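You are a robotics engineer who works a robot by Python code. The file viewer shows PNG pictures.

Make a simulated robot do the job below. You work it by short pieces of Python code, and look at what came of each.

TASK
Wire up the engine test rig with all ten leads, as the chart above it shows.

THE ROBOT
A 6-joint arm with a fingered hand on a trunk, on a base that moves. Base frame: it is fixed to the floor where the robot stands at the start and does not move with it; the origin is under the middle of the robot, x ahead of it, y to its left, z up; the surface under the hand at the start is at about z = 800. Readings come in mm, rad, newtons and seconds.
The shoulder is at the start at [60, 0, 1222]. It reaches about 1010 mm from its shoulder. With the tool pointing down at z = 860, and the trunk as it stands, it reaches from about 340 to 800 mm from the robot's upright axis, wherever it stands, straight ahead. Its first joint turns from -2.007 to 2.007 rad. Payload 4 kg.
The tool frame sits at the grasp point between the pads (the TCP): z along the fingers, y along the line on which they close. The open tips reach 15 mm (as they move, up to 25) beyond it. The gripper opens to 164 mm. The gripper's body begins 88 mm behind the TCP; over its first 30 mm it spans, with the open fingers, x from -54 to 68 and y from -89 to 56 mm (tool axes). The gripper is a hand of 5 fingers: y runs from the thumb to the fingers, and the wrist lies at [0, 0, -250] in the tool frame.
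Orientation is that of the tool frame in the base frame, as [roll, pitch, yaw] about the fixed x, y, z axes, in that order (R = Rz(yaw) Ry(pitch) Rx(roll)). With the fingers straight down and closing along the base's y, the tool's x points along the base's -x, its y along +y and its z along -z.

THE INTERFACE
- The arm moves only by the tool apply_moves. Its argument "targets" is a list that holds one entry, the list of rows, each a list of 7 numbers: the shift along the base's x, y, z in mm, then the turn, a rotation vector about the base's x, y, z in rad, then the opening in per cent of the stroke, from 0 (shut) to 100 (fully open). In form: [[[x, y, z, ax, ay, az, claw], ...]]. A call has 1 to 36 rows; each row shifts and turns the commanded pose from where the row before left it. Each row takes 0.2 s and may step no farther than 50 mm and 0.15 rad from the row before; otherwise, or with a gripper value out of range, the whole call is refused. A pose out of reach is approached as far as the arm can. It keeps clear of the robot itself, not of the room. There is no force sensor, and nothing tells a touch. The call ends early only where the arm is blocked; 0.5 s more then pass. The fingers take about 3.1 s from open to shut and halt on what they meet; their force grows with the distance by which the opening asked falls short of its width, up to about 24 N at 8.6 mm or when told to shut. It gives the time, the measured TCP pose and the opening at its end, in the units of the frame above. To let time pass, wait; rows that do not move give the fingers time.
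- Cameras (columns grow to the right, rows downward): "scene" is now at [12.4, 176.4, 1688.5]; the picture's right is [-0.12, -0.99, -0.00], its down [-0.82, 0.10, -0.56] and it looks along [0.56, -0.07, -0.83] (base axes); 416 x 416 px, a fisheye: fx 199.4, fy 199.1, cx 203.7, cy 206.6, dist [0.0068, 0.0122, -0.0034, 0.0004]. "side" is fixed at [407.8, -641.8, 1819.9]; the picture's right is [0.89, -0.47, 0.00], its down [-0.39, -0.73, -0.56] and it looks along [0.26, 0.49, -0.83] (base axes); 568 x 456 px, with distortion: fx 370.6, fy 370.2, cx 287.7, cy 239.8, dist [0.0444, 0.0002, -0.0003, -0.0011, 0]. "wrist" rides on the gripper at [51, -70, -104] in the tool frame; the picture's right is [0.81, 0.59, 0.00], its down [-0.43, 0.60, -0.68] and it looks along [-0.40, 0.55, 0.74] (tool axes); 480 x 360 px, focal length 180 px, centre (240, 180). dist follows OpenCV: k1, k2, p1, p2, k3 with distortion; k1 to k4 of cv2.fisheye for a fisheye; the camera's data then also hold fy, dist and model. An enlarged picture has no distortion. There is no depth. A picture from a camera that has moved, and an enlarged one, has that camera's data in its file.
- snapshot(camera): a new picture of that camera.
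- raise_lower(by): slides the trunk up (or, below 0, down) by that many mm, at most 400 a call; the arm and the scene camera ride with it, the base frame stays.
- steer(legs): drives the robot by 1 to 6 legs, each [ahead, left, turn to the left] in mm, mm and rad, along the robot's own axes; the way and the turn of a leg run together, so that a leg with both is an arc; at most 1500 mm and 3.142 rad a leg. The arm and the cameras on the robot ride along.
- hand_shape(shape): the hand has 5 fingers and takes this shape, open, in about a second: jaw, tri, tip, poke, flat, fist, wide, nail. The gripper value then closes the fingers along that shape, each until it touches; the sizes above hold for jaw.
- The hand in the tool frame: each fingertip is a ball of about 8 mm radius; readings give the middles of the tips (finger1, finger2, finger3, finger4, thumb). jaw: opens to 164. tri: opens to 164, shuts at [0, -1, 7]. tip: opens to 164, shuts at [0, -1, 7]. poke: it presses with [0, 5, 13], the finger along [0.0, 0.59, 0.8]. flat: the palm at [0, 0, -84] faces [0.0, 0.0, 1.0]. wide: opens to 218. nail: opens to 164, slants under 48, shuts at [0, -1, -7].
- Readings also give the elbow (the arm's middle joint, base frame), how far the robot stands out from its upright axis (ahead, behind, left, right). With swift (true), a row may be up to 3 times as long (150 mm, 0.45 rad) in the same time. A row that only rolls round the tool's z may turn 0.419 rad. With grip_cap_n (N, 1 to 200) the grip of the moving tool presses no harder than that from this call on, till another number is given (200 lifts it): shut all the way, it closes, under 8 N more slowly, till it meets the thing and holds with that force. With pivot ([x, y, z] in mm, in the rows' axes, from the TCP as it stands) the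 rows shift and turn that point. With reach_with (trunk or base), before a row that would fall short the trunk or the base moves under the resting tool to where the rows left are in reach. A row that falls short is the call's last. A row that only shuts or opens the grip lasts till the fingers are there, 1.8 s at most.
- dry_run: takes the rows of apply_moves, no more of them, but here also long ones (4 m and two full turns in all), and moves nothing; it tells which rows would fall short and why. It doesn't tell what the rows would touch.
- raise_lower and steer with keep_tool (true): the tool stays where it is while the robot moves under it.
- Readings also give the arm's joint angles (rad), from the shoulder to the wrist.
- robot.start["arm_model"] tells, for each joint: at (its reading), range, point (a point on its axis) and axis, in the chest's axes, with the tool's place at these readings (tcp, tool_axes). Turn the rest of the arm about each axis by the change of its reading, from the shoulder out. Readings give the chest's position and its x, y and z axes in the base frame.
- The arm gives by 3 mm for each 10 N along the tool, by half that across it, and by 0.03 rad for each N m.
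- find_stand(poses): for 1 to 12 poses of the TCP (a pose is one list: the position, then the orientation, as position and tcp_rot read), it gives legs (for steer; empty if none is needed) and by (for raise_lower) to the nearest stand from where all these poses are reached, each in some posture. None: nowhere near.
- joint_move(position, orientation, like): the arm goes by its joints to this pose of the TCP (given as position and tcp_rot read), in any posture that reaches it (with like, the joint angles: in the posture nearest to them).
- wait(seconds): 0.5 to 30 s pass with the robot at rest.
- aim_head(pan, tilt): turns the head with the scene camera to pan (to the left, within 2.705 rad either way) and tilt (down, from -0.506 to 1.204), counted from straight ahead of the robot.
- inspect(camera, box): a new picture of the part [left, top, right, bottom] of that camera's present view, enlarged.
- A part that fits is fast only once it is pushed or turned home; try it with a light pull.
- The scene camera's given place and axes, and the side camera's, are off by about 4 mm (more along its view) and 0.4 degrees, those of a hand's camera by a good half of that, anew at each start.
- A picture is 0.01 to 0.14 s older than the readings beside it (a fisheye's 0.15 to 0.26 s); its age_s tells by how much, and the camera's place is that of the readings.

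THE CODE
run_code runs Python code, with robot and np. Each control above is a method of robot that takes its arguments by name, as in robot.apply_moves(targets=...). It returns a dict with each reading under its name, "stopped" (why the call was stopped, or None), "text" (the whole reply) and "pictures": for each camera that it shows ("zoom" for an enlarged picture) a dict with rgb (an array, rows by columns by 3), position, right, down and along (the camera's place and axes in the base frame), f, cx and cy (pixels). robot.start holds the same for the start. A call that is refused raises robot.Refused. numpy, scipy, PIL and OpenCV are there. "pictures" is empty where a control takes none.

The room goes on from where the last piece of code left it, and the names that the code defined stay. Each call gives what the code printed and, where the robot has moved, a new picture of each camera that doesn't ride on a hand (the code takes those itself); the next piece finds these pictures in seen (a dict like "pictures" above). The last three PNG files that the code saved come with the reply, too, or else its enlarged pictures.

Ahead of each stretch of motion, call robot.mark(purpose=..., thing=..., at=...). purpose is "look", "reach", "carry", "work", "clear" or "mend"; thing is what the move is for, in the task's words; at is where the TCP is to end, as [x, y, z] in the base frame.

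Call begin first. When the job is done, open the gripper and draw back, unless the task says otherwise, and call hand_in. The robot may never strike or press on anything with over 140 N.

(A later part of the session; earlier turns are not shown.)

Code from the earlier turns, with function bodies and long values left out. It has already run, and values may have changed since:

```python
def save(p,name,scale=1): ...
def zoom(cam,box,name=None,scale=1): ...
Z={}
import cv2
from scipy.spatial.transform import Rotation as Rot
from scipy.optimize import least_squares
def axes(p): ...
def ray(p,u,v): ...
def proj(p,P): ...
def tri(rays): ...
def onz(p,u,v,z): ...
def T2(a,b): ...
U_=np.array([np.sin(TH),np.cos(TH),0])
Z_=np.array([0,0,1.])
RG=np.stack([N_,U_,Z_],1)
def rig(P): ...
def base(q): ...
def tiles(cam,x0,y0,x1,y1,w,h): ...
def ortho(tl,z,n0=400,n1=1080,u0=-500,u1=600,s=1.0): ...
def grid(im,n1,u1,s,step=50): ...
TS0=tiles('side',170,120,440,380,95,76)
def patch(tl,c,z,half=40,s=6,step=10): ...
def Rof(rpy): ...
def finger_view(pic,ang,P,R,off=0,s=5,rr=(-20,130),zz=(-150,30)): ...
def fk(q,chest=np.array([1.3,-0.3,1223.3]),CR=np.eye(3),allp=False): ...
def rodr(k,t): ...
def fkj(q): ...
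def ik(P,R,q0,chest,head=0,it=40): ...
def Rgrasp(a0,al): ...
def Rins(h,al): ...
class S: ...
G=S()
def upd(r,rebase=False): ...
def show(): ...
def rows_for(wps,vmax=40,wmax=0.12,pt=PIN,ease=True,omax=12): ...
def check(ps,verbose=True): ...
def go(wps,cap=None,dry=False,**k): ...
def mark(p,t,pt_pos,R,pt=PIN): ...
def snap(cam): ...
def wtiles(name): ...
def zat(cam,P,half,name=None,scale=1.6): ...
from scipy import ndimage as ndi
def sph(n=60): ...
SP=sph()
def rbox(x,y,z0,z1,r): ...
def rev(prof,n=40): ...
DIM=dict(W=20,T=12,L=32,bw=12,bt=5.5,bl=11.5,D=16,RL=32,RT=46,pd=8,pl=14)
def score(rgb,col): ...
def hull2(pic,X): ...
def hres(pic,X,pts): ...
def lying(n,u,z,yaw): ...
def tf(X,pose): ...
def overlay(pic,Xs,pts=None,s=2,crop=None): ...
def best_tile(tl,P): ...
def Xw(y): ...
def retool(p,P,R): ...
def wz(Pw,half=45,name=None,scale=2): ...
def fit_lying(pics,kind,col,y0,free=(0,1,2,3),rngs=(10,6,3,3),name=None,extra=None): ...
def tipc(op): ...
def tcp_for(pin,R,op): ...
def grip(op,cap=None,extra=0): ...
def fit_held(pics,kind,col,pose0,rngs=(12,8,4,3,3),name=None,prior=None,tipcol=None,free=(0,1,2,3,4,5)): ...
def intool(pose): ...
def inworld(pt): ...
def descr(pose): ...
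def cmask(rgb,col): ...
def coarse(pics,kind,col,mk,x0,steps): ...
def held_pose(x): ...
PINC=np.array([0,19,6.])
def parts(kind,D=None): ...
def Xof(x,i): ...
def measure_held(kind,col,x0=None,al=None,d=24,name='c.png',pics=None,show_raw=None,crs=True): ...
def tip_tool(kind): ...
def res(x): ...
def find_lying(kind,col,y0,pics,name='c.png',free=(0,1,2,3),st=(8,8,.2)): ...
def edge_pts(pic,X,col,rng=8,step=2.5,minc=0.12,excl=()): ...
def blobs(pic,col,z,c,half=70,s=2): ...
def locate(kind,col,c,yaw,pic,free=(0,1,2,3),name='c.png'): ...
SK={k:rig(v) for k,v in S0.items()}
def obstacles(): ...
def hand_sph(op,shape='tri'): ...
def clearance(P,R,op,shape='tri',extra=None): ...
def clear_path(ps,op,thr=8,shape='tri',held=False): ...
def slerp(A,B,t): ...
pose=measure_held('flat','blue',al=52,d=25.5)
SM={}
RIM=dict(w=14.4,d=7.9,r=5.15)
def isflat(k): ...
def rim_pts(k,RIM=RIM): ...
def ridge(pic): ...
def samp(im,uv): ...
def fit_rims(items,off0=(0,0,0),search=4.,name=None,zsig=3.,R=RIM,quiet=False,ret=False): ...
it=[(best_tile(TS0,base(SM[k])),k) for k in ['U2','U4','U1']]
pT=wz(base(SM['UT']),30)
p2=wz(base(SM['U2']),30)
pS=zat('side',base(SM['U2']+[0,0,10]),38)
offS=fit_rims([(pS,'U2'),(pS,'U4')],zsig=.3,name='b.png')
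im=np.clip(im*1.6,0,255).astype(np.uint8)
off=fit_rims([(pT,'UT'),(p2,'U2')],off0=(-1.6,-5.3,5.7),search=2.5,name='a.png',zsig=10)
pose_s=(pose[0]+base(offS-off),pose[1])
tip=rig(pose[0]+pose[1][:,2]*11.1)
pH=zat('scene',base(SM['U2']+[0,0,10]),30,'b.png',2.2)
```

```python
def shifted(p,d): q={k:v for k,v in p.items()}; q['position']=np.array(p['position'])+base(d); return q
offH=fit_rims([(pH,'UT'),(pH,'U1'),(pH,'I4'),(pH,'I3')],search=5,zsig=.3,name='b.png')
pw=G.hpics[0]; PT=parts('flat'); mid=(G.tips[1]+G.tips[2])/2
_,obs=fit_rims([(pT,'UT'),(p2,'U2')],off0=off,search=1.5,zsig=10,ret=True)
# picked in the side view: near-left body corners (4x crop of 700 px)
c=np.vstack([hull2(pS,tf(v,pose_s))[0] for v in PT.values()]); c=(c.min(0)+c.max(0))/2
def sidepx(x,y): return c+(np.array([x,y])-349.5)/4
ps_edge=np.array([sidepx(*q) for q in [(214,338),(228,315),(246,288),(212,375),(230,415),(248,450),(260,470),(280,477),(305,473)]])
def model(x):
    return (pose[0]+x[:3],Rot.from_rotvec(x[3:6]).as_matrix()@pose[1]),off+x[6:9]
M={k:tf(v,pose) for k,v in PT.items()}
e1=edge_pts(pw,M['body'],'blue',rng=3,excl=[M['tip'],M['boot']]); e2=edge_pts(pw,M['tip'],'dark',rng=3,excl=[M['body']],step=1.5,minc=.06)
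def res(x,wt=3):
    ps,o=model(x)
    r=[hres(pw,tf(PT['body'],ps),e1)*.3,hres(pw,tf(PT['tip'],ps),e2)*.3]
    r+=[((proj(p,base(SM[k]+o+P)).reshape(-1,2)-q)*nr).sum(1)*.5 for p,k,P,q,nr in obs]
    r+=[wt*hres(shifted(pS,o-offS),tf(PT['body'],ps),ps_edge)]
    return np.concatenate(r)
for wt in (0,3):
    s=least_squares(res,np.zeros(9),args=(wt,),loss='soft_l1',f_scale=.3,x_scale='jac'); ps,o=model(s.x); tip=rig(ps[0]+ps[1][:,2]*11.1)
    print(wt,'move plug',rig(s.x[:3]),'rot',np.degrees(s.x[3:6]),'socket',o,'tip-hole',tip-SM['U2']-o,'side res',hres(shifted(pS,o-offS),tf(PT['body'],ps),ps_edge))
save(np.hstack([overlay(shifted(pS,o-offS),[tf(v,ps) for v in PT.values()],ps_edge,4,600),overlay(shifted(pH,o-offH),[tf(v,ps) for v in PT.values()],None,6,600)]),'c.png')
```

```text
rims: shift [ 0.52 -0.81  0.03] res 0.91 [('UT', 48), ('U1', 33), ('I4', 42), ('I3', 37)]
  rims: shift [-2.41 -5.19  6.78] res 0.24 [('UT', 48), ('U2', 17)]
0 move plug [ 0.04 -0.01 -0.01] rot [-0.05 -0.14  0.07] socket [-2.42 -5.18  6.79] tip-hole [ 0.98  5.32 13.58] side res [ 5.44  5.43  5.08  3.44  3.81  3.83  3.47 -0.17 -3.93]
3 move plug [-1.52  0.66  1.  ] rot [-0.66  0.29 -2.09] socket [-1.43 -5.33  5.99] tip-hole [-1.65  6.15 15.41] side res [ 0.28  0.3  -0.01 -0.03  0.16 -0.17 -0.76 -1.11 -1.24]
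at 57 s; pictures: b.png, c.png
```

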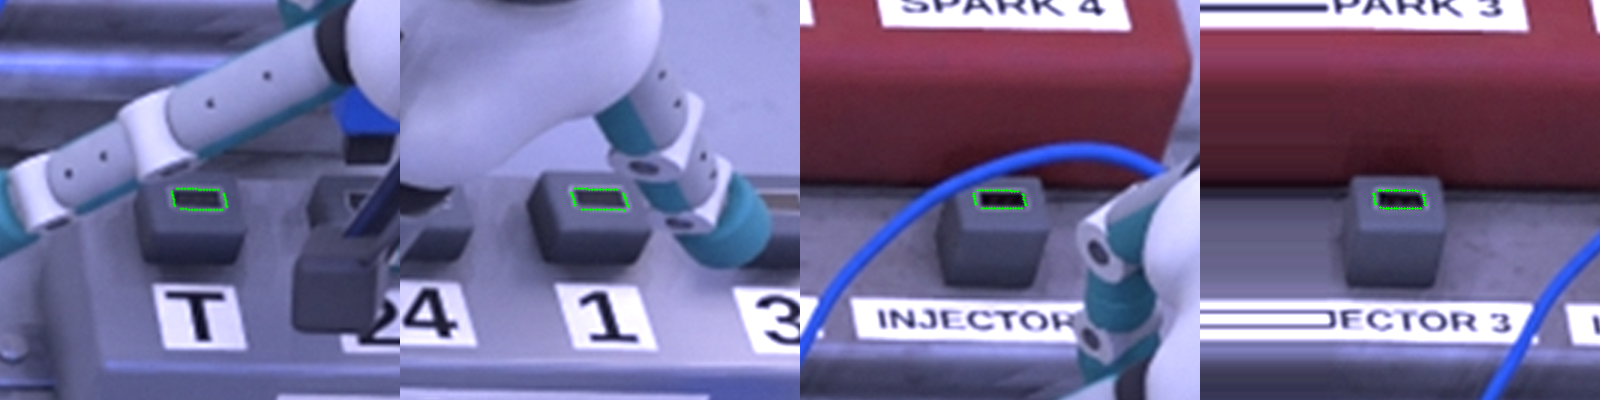

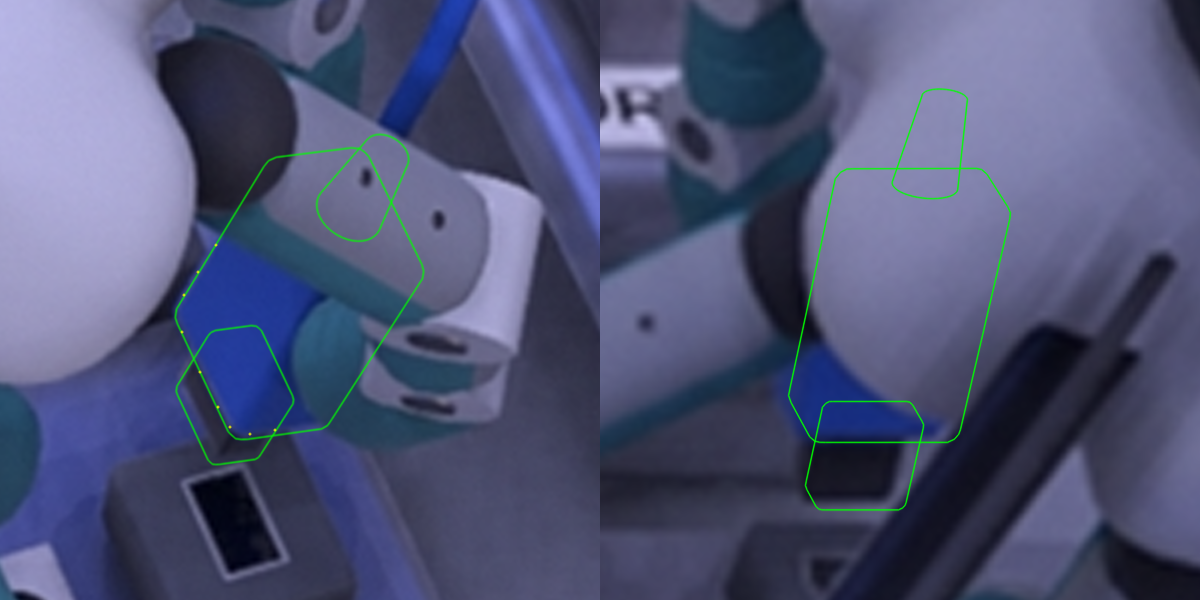

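```python
offH=fit_rims([(pH,'UT')],search=5,zsig=.1); offH2=fit_rims([(pH,'U1')],search=5,zsig=.1); offH=(2*offH+offH2)/3
cH=np.vstack([hull2(shifted(pH,o-np.array([.52,-.81,.03])),tf(v,ps))[0] for v in PT.values()]); cH=(cH.min(0)+cH.max(0))/2
hpx=lambda x,y: cH+(np.array([x-600,y])-299.5)/6
h_body=np.array([hpx(779,375),hpx(783,400),hpx(796,434),hpx(925,436)]); h_tip=np.array([hpx(797,470),hpx(830,499),hpx(860,499),hpx(885,498),hpx(897,475),hpx(902,450)])
s_tip=np.array([sidepx(*q) for q in [(212,422),(225,448),(240,478),(252,490),(275,487)]])
def mod2(x):
    sc=x[9]; D=dict(DIM); 
    for k in ['W','T','L','r','bw','bl']: D[k]=DIM[k]*sc
    D['bt']=x[10]; return parts('flat',D),D
def res2(x):
    ps,o=model(x); P2,D=mod2(x); Sp=shifted(pS,o-offS); Hp=shifted(pH,o-offH)
    r=[hres(pw,tf(P2['body'],ps),e1)*.3,hres(pw,tf(P2['tip'],ps),e2)*.3]
    r+=[((proj(p,base(SM[k]+o+P)).reshape(-1,2)-q)*nr).sum(1)*.5 for p,k,P,q,nr in obs]
    r+=[hres(Sp,tf(P2['body'],ps),ps_edge),hres(Sp,tf(P2['tip'],ps),s_tip),hres(Hp,tf(P2['body'],ps),h_body),hres(Hp,tf(P2['tip'],ps),h_tip)]
    return np.concatenate(r)
s=least_squares(res2,np.r_[np.zeros(9),1,7],loss='soft_l1',f_scale=.4,x_scale='jac'); x=s.x; ps2,o2=model(x); P2,D2=mod2(x)
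tip=rig(ps2[0]+ps2[1][:,2]*D2['bl']); t=intool(ps2)
print('scale',x[9:],'socket',o2,'tip-hole',tip-SM['U2']-o2,'in tool',t[0],Rot.from_matrix(t[1]).as_euler('XYZ',degrees=True),'pinch in plug',(mid-t[0])@t[1]); print(s.fun[-24:])
save(np.hstack([overlay(shifted(pS,o2-offS),[tf(v,ps2) for v in P2.values()],ps_edge,4,500),overlay(shifted(pH,o2-offH),[tf(v,ps2) for v in P2.values()],None,6,500),overlay(pw,[tf(v,ps2) for v in P2.values()],None,1.8,500)]),'c.png')
```

```text
rims: shift [ 0.65 -0.06  0.  ] res 0.68 [('UT', 48)]
  rims: shift [-0.2  -1.07  0.  ] res 0.22 [('U1', 33)]
scale [0.98 7.32] socket [-2.66 -5.18  6.95] tip-hole [-1.27  6.39 15.21] in tool [-0.05  3.43 24.86] [46.09 -1.92 -1.7 ] pinch in plug [ -0.79  -0.35 -25.32]
[ 0.37  0.24 -0.26 -0.48  0.15  0.2  -0.16 -0.96 -0.75  0.22 -2.26 -2.13 -3.42 -3.32  1.57  0.12  0.97 -1.36  1.15 -1.92 -1.81 -1.89 -1.44 -1.58]
at 57 s; pictures: c.png
```

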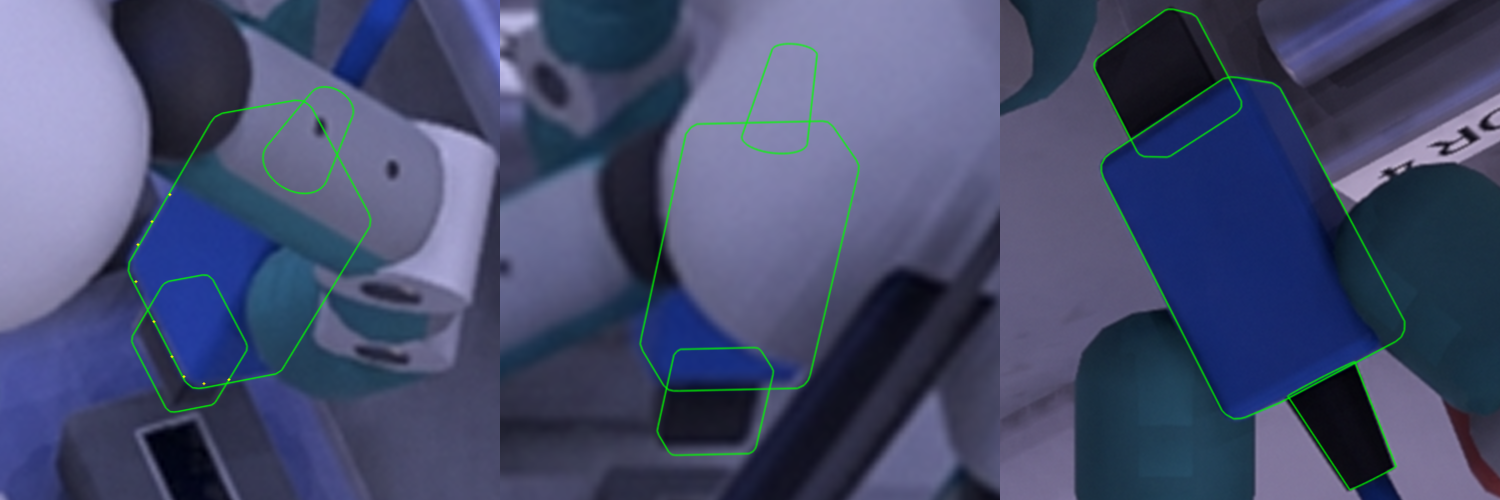

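```python
DIM.update(W=19.6,T=14.2,L=32.8,r=2,bw=11.8,bt=7.0,bl=10.9,br=1.2)
DW=np.array([-1.5,-3.5,5.7]); ZT=800.7   # shift from the fixed cameras' estimate to the arm's frame
for k in SK: SK[k]=SM[k]+DW
_obst=obstacles
def obstacles():
    bx,cy=_obst(); fix=('table','unit','coil','block','cover','wall','cap')
    bx=[(k,np.add(a,DW[0]),np.add(b,DW[1]),np.add(c,DW[2])) if k in fix else (k,a,b,c) for k,a,b,c in bx]
    cy=[(k,np.add(c,DW[:2]),r,np.add(z,DW[2])) if k in fix else (k,c,r,z) for k,c,r,z in cy]
    return bx,cy
G.held=intool(ps2); G.hx=np.r_[G.held[0],Rot.from_matrix(G.held[1]).as_euler('XYZ',degrees=True)]
hole=SM['U2']+o2; tt=tip_tool('flat')
# square the blade with the slot: turn about the vertical
xw=rig(G.R@G.held[1][:,0]); aw=rig(G.R@G.held[1][:,2]); print(xw,aw)
def square(Rcmd):
    """turn that makes the blade's width run level along the slot"""
    x=G.R@G.cR.T@Rcmd@G.held[1][:,0]; tx=U_*np.sign(x@U_); v=np.cross(x,tx); return Rot.from_rotvec(v).as_matrix()@Rcmd
Ri2=square(G.cR); print(Rot.from_matrix(Ri2@G.cR.T).as_rotvec(degrees=True)@RG)
def cmdpt(t): return G.cR.T@G.R@t    # tool point as the commanded pose carries it
mark('carry','blue lead to UNIT 2',base(hole),Ri2,tt)
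go([(base(hole+[0,-.3,7]),Ri2,35.5),(base(hole+[0,-.3,2]),Ri2,35.5)],pt=cmdpt(tt),vmax=8)
def look(k,kind,col,nb=(),x0=None,name='c.png',o0=None,raw='a.png',half=30):
    pose=measure_held(kind,col,x0=G.hx if x0 is None else x0,name=name)
    o0=G.off if o0 is None else o0
    its=[(wz(base(SM[j]+o0),half),j) for j in (k,)+tuple(nb)]
    if raw: save(np.clip(its[0][0]['rgb']*1.5,0,255).astype(np.uint8),raw,2)
    G.off=fit_rims(its,off0=o0,search=2.5,zsig=1.0 if not nb else 5)
    a=pose[1][:,2]; G.tipw=rig(pose[0]+a*(DIM['bl'] if kind=='flat' else DIM['pl'])); G.hole=SM[k]+G.off; G.axw=rig(a)
    print('  tip - hole',G.tipw-G.hole,'tilt n,u deg',np.degrees(np.arcsin(G.axw[:2])),'width axis',rig(pose[1][:,0])); return pose
G.off=o2
pose=look('U2','flat','blue',nb=('UT',)); Z['g6']=zat('side',base(SM['U2']+[0,0,10]),38,'b.png')
```

```text
[-0.04  1.   -0.02] [-0.28 -0.03 -0.96]
[ 1.37  0.   -2.1 ]
  rows 4 q end [ 0.47  0.42  1.88  0.44  0.38 -0.65] min|J6| 0.38 max step 0.02
t 58.4 stopped None | tcp rig [ 779.69 -129.74  886.6 ] meas-cmd [0.09 0.03 0.05] rot [ 1.3  5.5 -0.3] w 35.0 q [ 0.47  0.41  1.88  0.43  0.39 -0.63]
   tips [[113.0, -37.5, -11.7], [15.8, 20.5, 5.9], [-14.9, 21.2, 6.4], [-108.6, -35.5, -7.0], [0.3, -24.9, 6.8]]
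  held: face [-0.3   2.02 23.38] alpha,lean,roll [48.88 -2.49 -2.18] | pinch behind face 25.5 off axis [-0.33 -0.61  0.  ] thumb [  2.16 -30.13   9.34] (np.float64(0.26), 215)
  rims: shift [-2.55 -4.84  7.56] res 0.37 [('U2', 23), ('UT', 48)]
  tip - hole [-2.72 -0.88  2.08] tilt n,u deg [-19.24  -0.43] width axis [-0.01  1.   -0.  ]
at 58 s; pictures: scene, side, c.png, a.png, b.png
```

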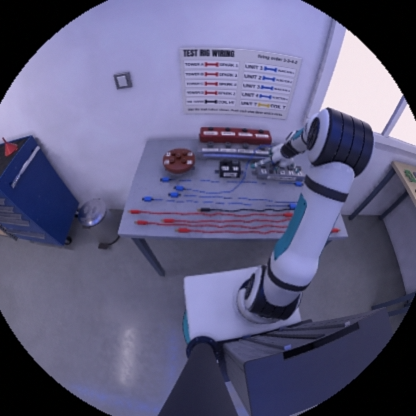

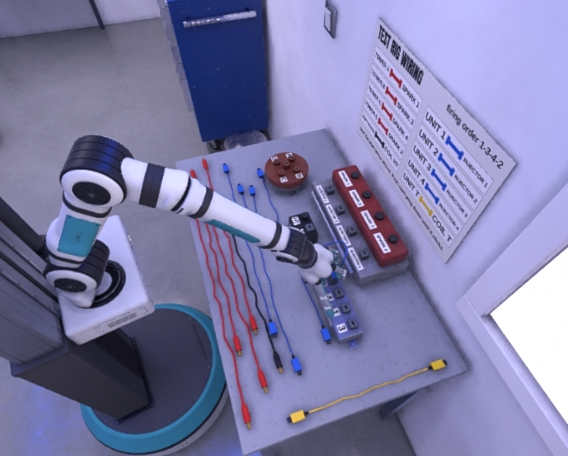

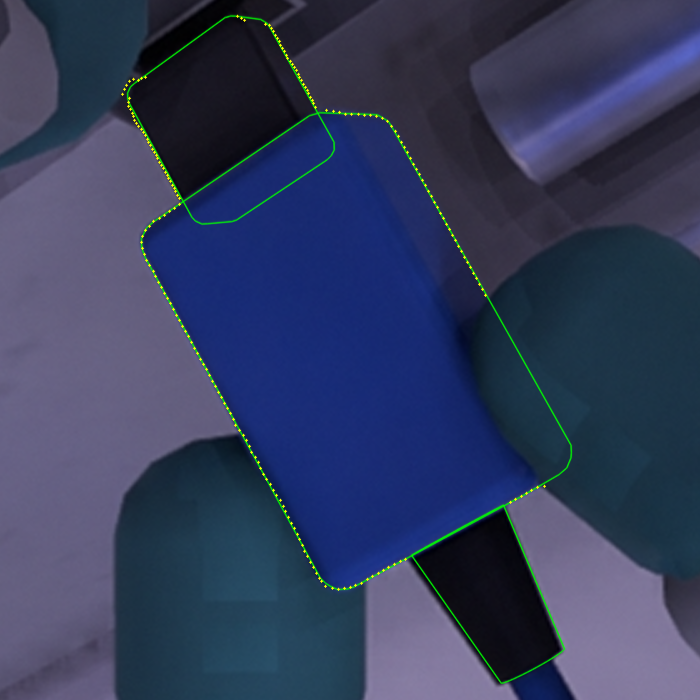

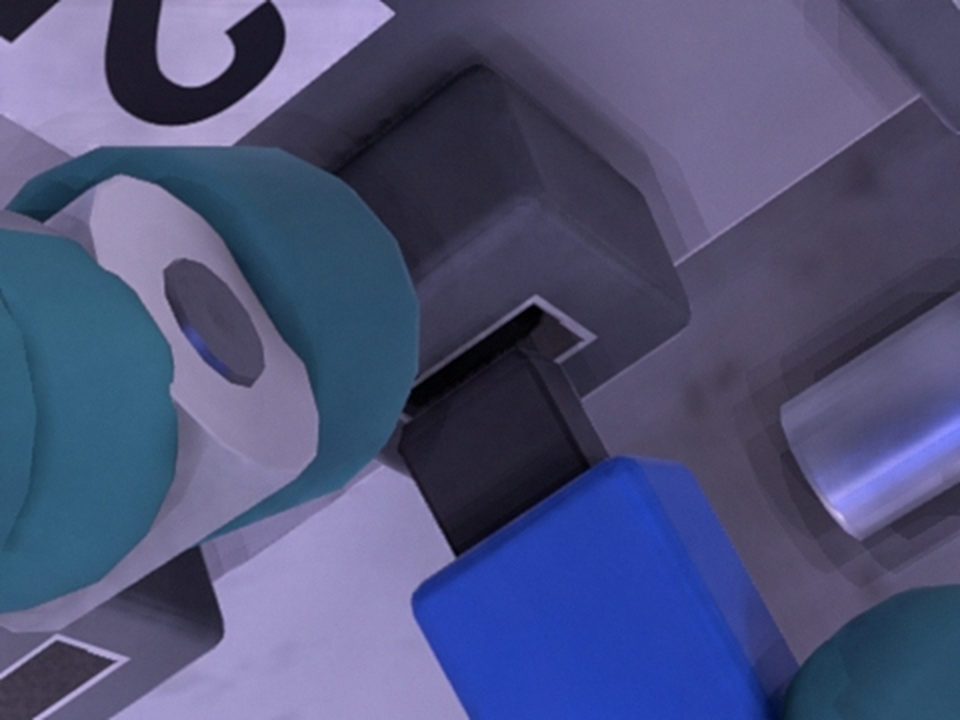

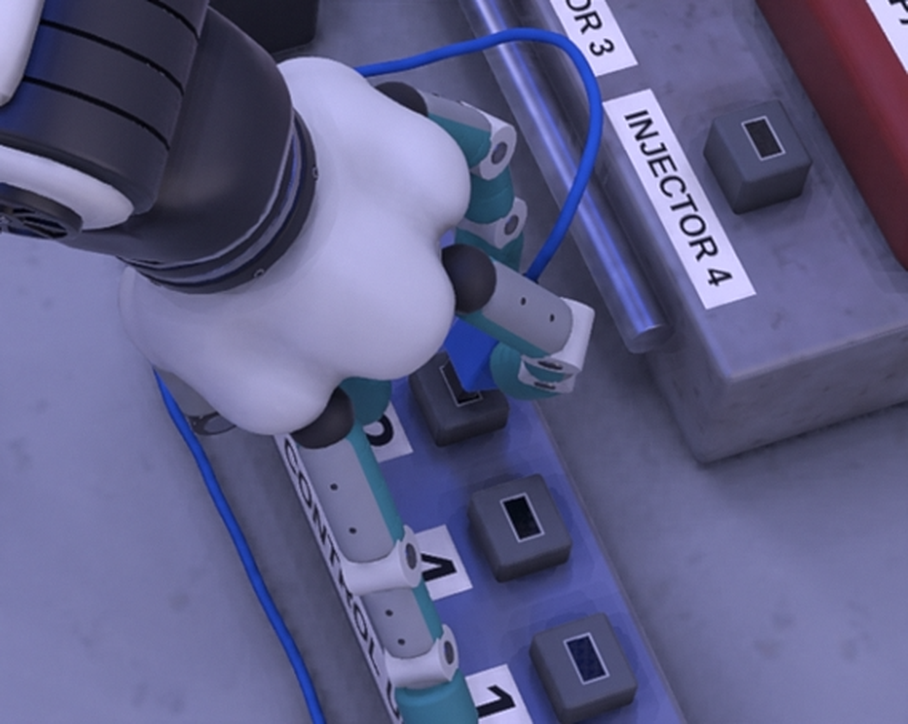

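```python
pS=Z['g6']; offS=fit_rims([(pS,'U4'),(pS,'U1')],zsig=.1)
Sp=shifted(pS,G.off-offS); im=overlay(Sp,[tf(v,pose) for v in parts('flat').values()],None,7,800)
raw=overlay(Sp,[tf(parts('flat')['boot'],pose)*0+tf(np.zeros(3),pose)+SP[:80].mean(0)*0+np.random.RandomState(0).randn(80,3)*.01],None,7,800)
save(np.hstack([im,np.clip(raw*1.6,0,255).astype(np.uint8)]),'a.png')
pH=zat('scene',base(SM['U2']+[0,0,10]),30); offH=fit_rims([(pH,'UT'),(pH,'U1')],zsig=.1)
save(overlay(shifted(pH,G.off-offH),[tf(v,pose) for v in parts('flat').values()],None,7,800),'b.png')
```

```text
rims: shift [-0.33 -1.25  0.  ] res 0.39 [('U4', 48), ('U1', 48)]
  rims: shift [ 0.08  0.22 -0.  ] res 0.45 [('UT', 35), ('U1', 38)]
at 58 s; pictures: a.png, b.png
```

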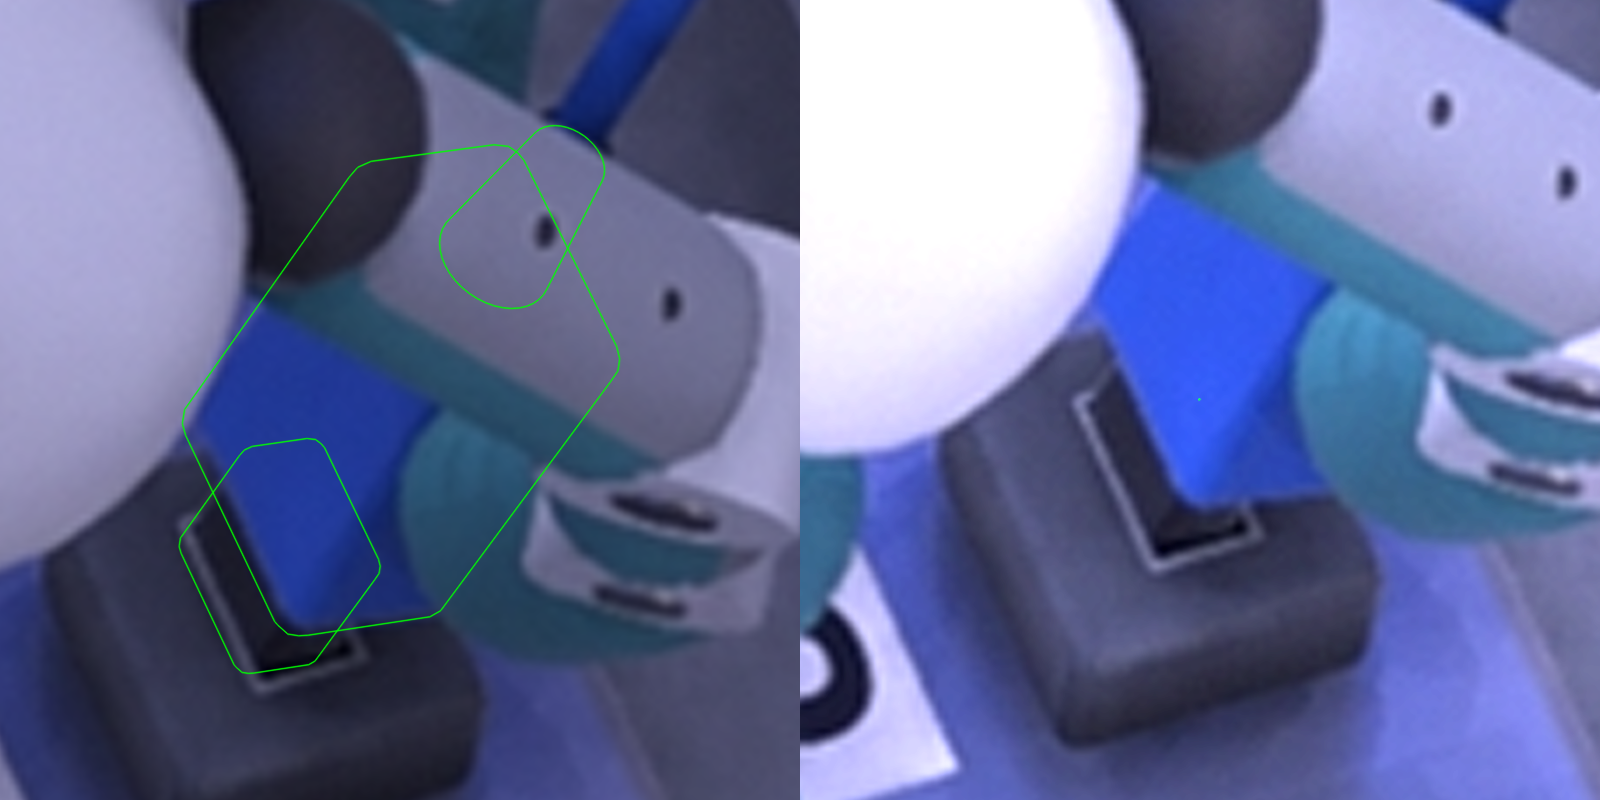

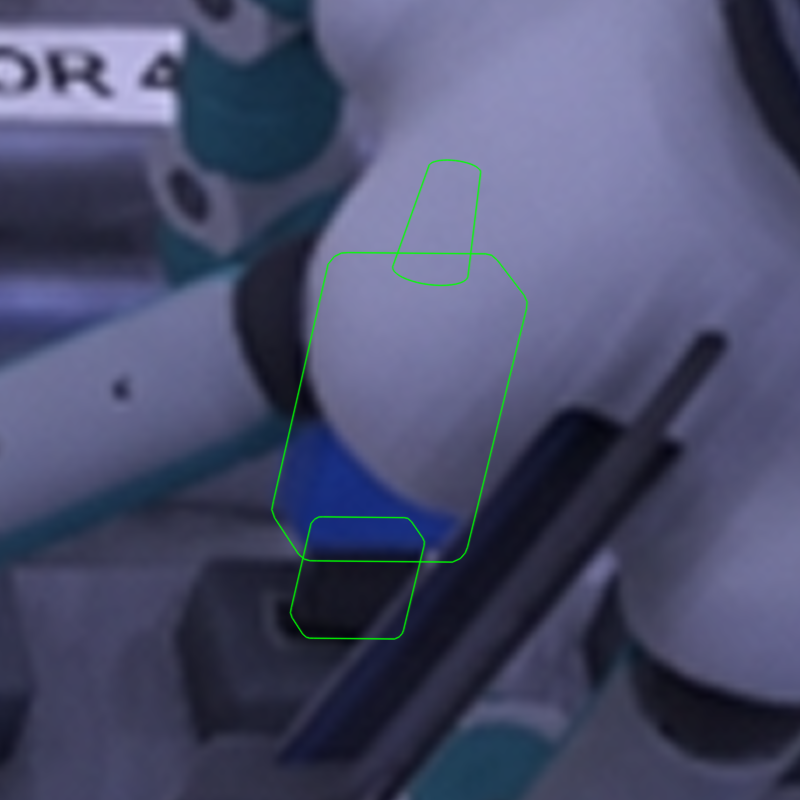

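```python
DIM.update(bt=6.3)
def rel(*ds,R=None,op=None,pt=None,**k):
    pt=PINC if pt is None else pt; p=G.cP+G.cR@pt; R=G.cR if R is None else R; op=G.open if op is None else op; wp=[]
    for i,d in enumerate(ds):
        p=p+base(d); wp.append((p,slerp(G.cR,R,(i+1)/len(ds)),op))
    return go(wp,pt=pt,**k)
mark('work','blue lead into UNIT 2',base(G.hole),G.cR,tt)
rel([0.8,0.6,-1.5],[-1,0,-3.5],vmax=3,ease=False)
pose=look('U2','flat','blue',nb=('UT',)); Z['g6']=zat('side',base(SM['U2']+[0,0,10]),38,'b.png')
```

```text
rows 2 q end [ 0.47  0.42  1.88  0.45  0.37 -0.66] min|J6| 0.37 max step 0.02
t 59.2 stopped None | tcp rig [ 778.76 -128.97  884.8 ] meas-cmd [-0.64  0.2   3.25] rot [-1.9  0.6  2.5] w 35.2 q [ 0.47  0.41  1.88  0.44  0.38 -0.64]
   tips [[113.0, -37.5, -11.7], [16.4, 21.2, 6.4], [-14.9, 21.2, 6.4], [-108.6, -35.5, -7.0], [0.3, -24.9, 6.8]]
  held: face [-0.04  2.88 23.47] alpha,lean,roll [47.97 -2.14 -1.38] | pinch behind face 25.0 off axis [-0.14 -0.42 -0.  ] thumb [  1.44 -30.96   9.46] (np.float64(0.28), 233)
  rims: shift [-2.21 -4.41  5.8 ] res 0.14 [('U2', 14), ('UT', 40)]
  tip - hole [-2.15 -0.48 -0.82] tilt n,u deg [-18.04  -0.34] width axis [-0.    1.   -0.01]
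at 59 s; pictures: scene, side, c.png, a.png, b.png
```

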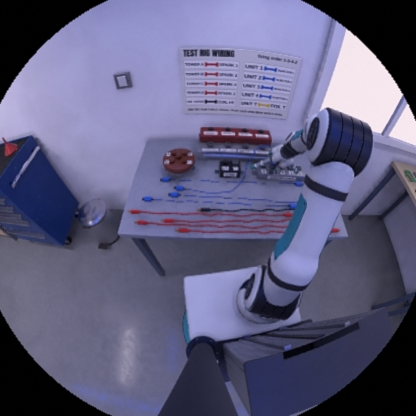

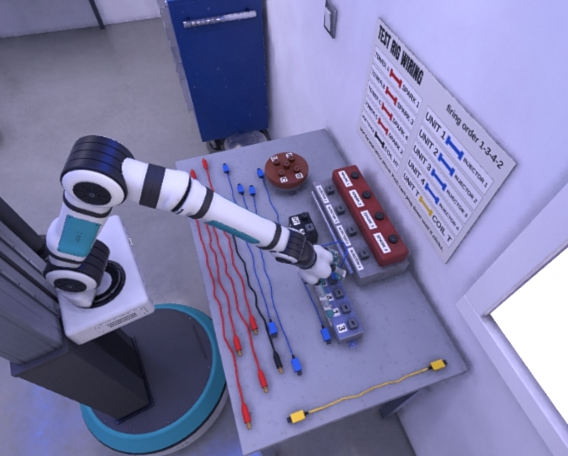

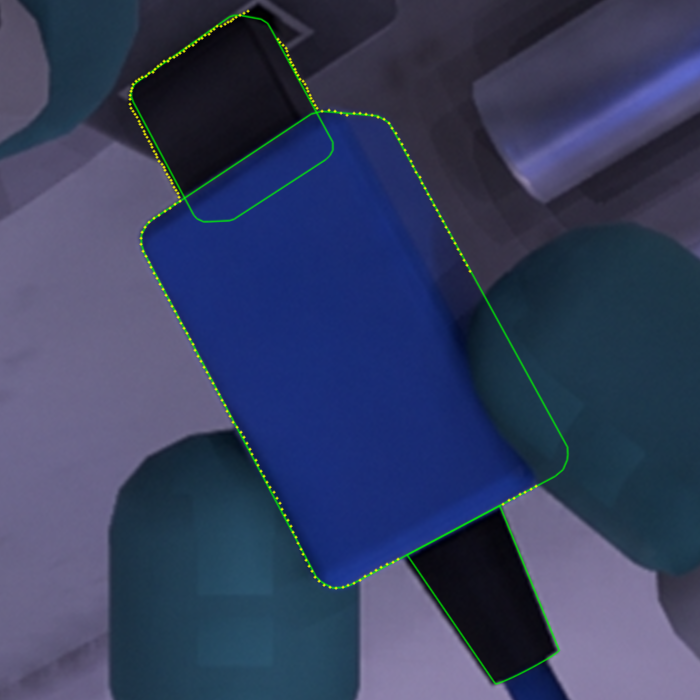

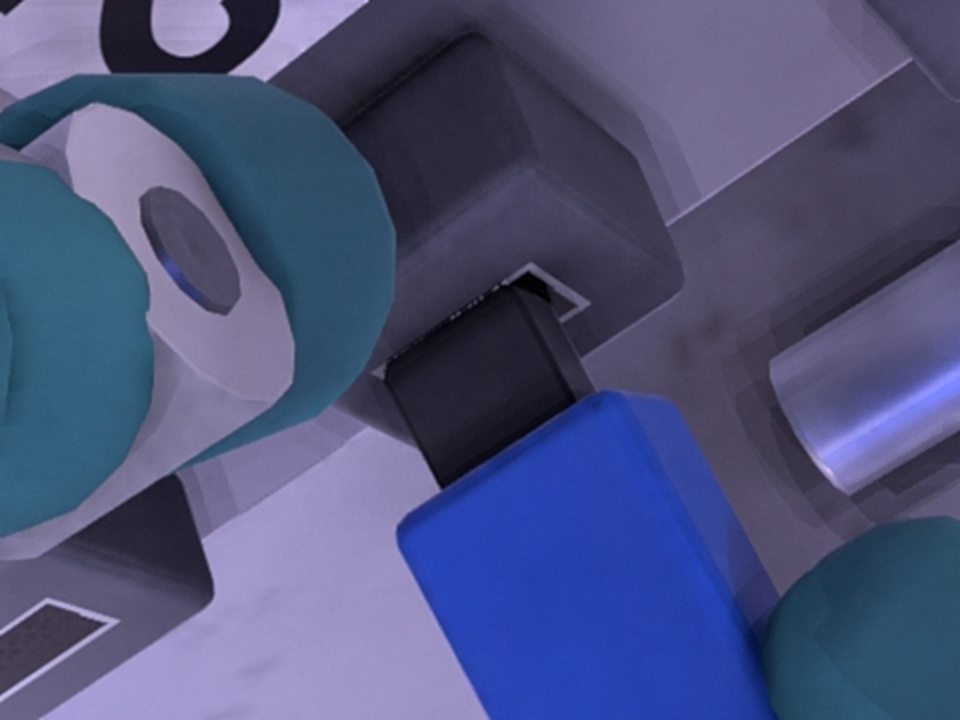

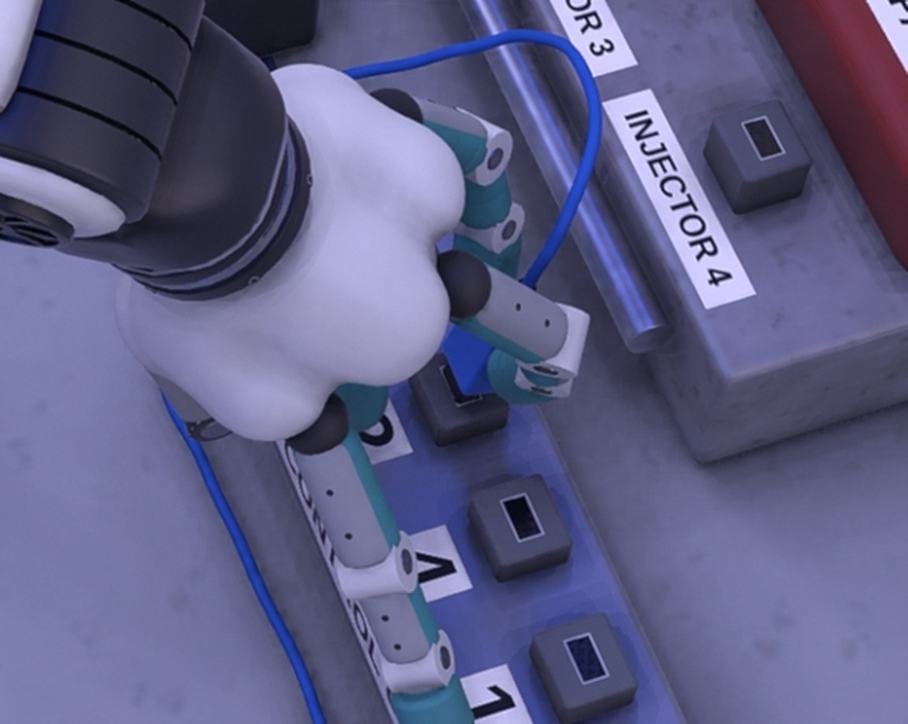

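```python
rel([-2,0.3,-1.5],[-4,0,0],[-3.5,0,-.5],vmax=4.1,ease=False)
pose=look('U2','flat','blue',nb=('UT',),x0=np.r_[0,8,28,36,-2,-1]); Z['g6']=zat('side',base(SM['U2']+[0,0,10]),38,'b.png')
```

```text
rows 3 q end [ 0.47  0.41  1.92  0.48  0.36 -0.69] min|J6| 0.36 max step 0.02
t 60.2 stopped None | tcp rig [ 770.97 -127.66  883.7 ] meas-cmd [1.07 1.21 4.15] rot [ 1.9 -4.5 -0.6] w 36.3 q [ 0.47  0.39  1.92  0.47  0.36 -0.68]
   tips [[113.0, -37.5, -11.7], [16.0, 22.7, 6.8], [-15.5, 23.2, 7.5], [-108.6, -35.5, -7.0], [0.3, -24.9, 6.8]]
  held: face [ 0.41  9.21 25.78] alpha,lean,roll [37.15 -1.39 -0.71] | pinch behind face 23.1 off axis [-0.71 -0.31 -0.  ] thumb [  0.5  -38.65   5.47] (np.float64(0.24), 220)
  rims: shift [-2.22 -3.77  4.22] res 0.26 [('U2', 8), ('UT', 46)]
  tip - hole [-2.84 -0.49 -0.41] tilt n,u deg [-6.91  0.35] width axis [0.02 1.   0.  ]
at 60 s; pictures: scene, side, c.png, a.png, b.png
```

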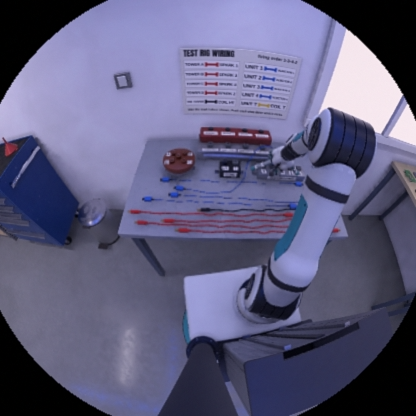

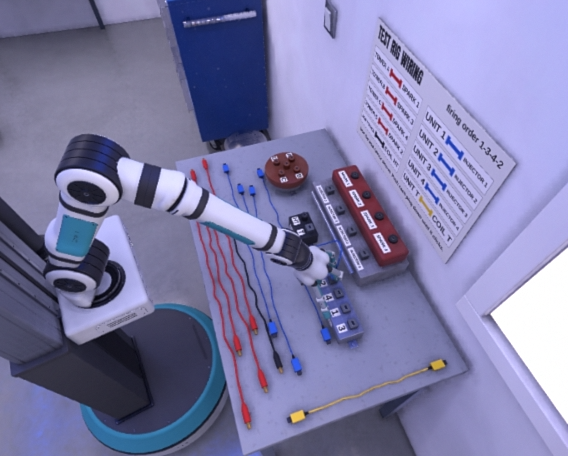

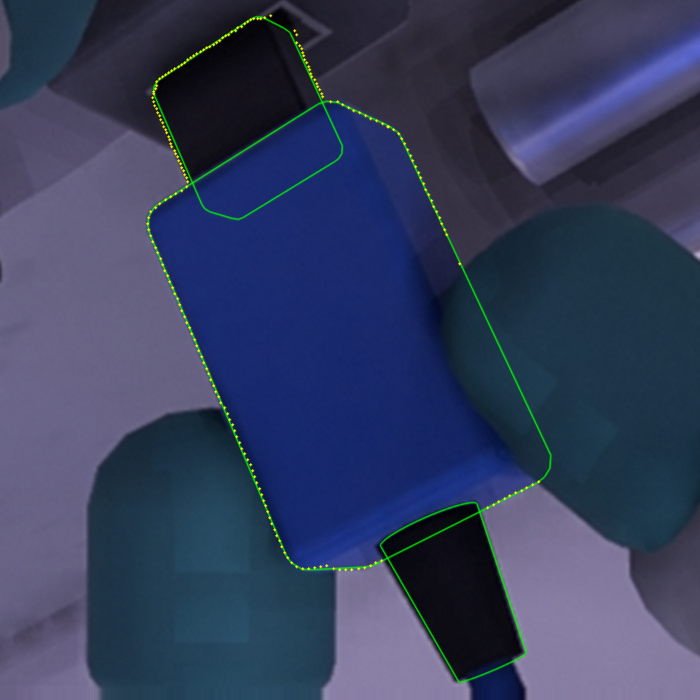

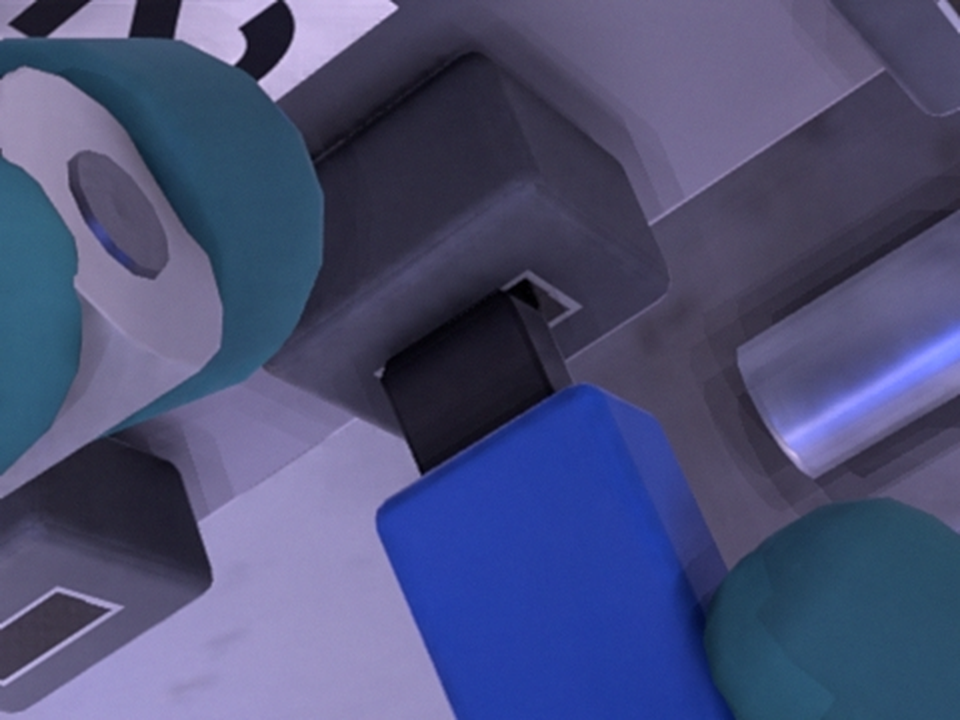

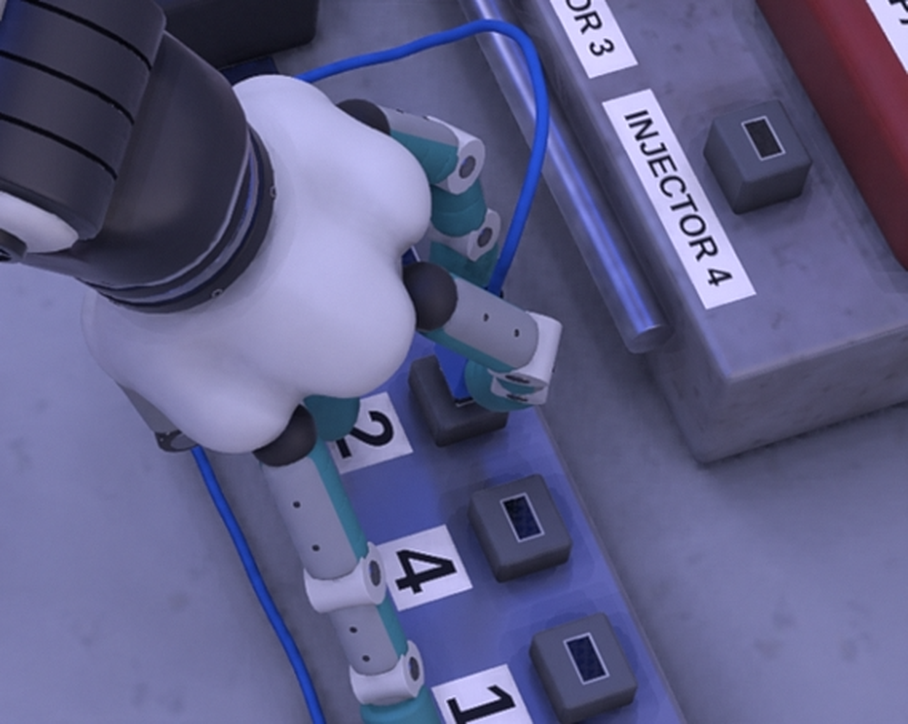

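```python
def face_view(k,name='a.png',pic=None):
    h=G.hole; p=pic or wz(base(h),30); im=ortho([p],h[2],h[0]-14,h[0]+14,h[1]-16,h[1]+16,30); im=np.clip(im*2.2,0,255).astype(np.uint8)
    for a in range(-14,15,2):
        for b in range(-16,17,2): cv2.circle(im,(int((16-b)*30),int((14-a)*30)),2 if a and b else 3,(255,255,0) if a and b else (0,255,0),-1)
    save(im,name)
face_view('U2')
```

```text
at 60 s; pictures: a.png
```

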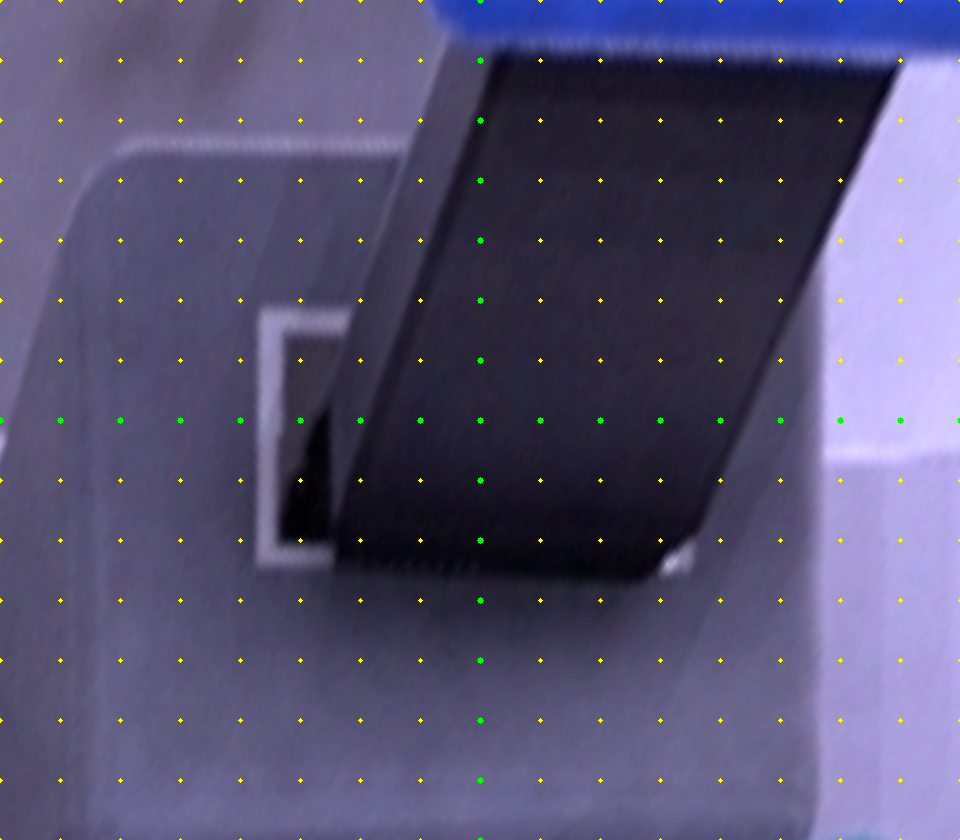

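```python
tt=tip_tool('flat')
def upright(Rcmd,flat=True):
    Rw=G.R@G.cR.T@Rcmd@G.held[1]; a=Rw[:,2]
    R1=Rot.from_rotvec(np.cross(a,-Z_)).as_matrix()
    if flat:
        x=R1@Rw[:,0]; R1=Rot.from_rotvec(np.cross(x,U_*np.sign(x@U_))).as_matrix()@R1
    return R1@Rcmd
Ru=upright(G.cR); print(Rot.from_matrix(Ru@G.cR.T).as_rotvec(degrees=True)@RG)
rel([0.6,0.4,4],[1.1,0.6,0.3],R=Ru,pt=cmdpt(tt),vmax=4,wmax=.07,ease=False)
pose=look('U2','flat','blue',nb=('UT',),o0=G.off+[0,0,2]); face_view('U2','b.png')
```

```text
[-0.27 -6.9   1.25]
  rows 2 q end [ 0.49  0.38  2.    0.98  0.26 -1.22] min|J6| 0.26 max step 0.34
t 61.1 stopped None | tcp rig [ 768.16 -127.79  882.6 ] meas-cmd [-0.18  0.41  1.32] rot [-2.   4.1 -0.9] w 34.9 q [ 0.49  0.37  2.    0.95  0.26 -1.19]
   tips [[113.0, -37.5, -11.7], [14.9, 20.0, 4.8], [-15.6, 20.1, 5.4], [-108.6, -35.5, -7.0], [0.3, -24.9, 6.8]]
  held: face [-0.03  4.83 24.8 ] alpha,lean,roll [39.4  -1.07 -0.51] | pinch behind face 24.9 off axis [-0.77 -0.75 -0.  ] thumb [  0.73 -34.39   4.95] (np.float64(0.22), 236)
  rims: shift [-2.26 -4.17  6.18] res 0.19 [('U2', 12), ('UT', 48)]
  tip - hole [-5.85  0.5  -0.09] tilt n,u deg [-2.75  0.11] width axis [0. 1. 0.]
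at 61 s; pictures: scene, side, c.png, a.png, b.png
```

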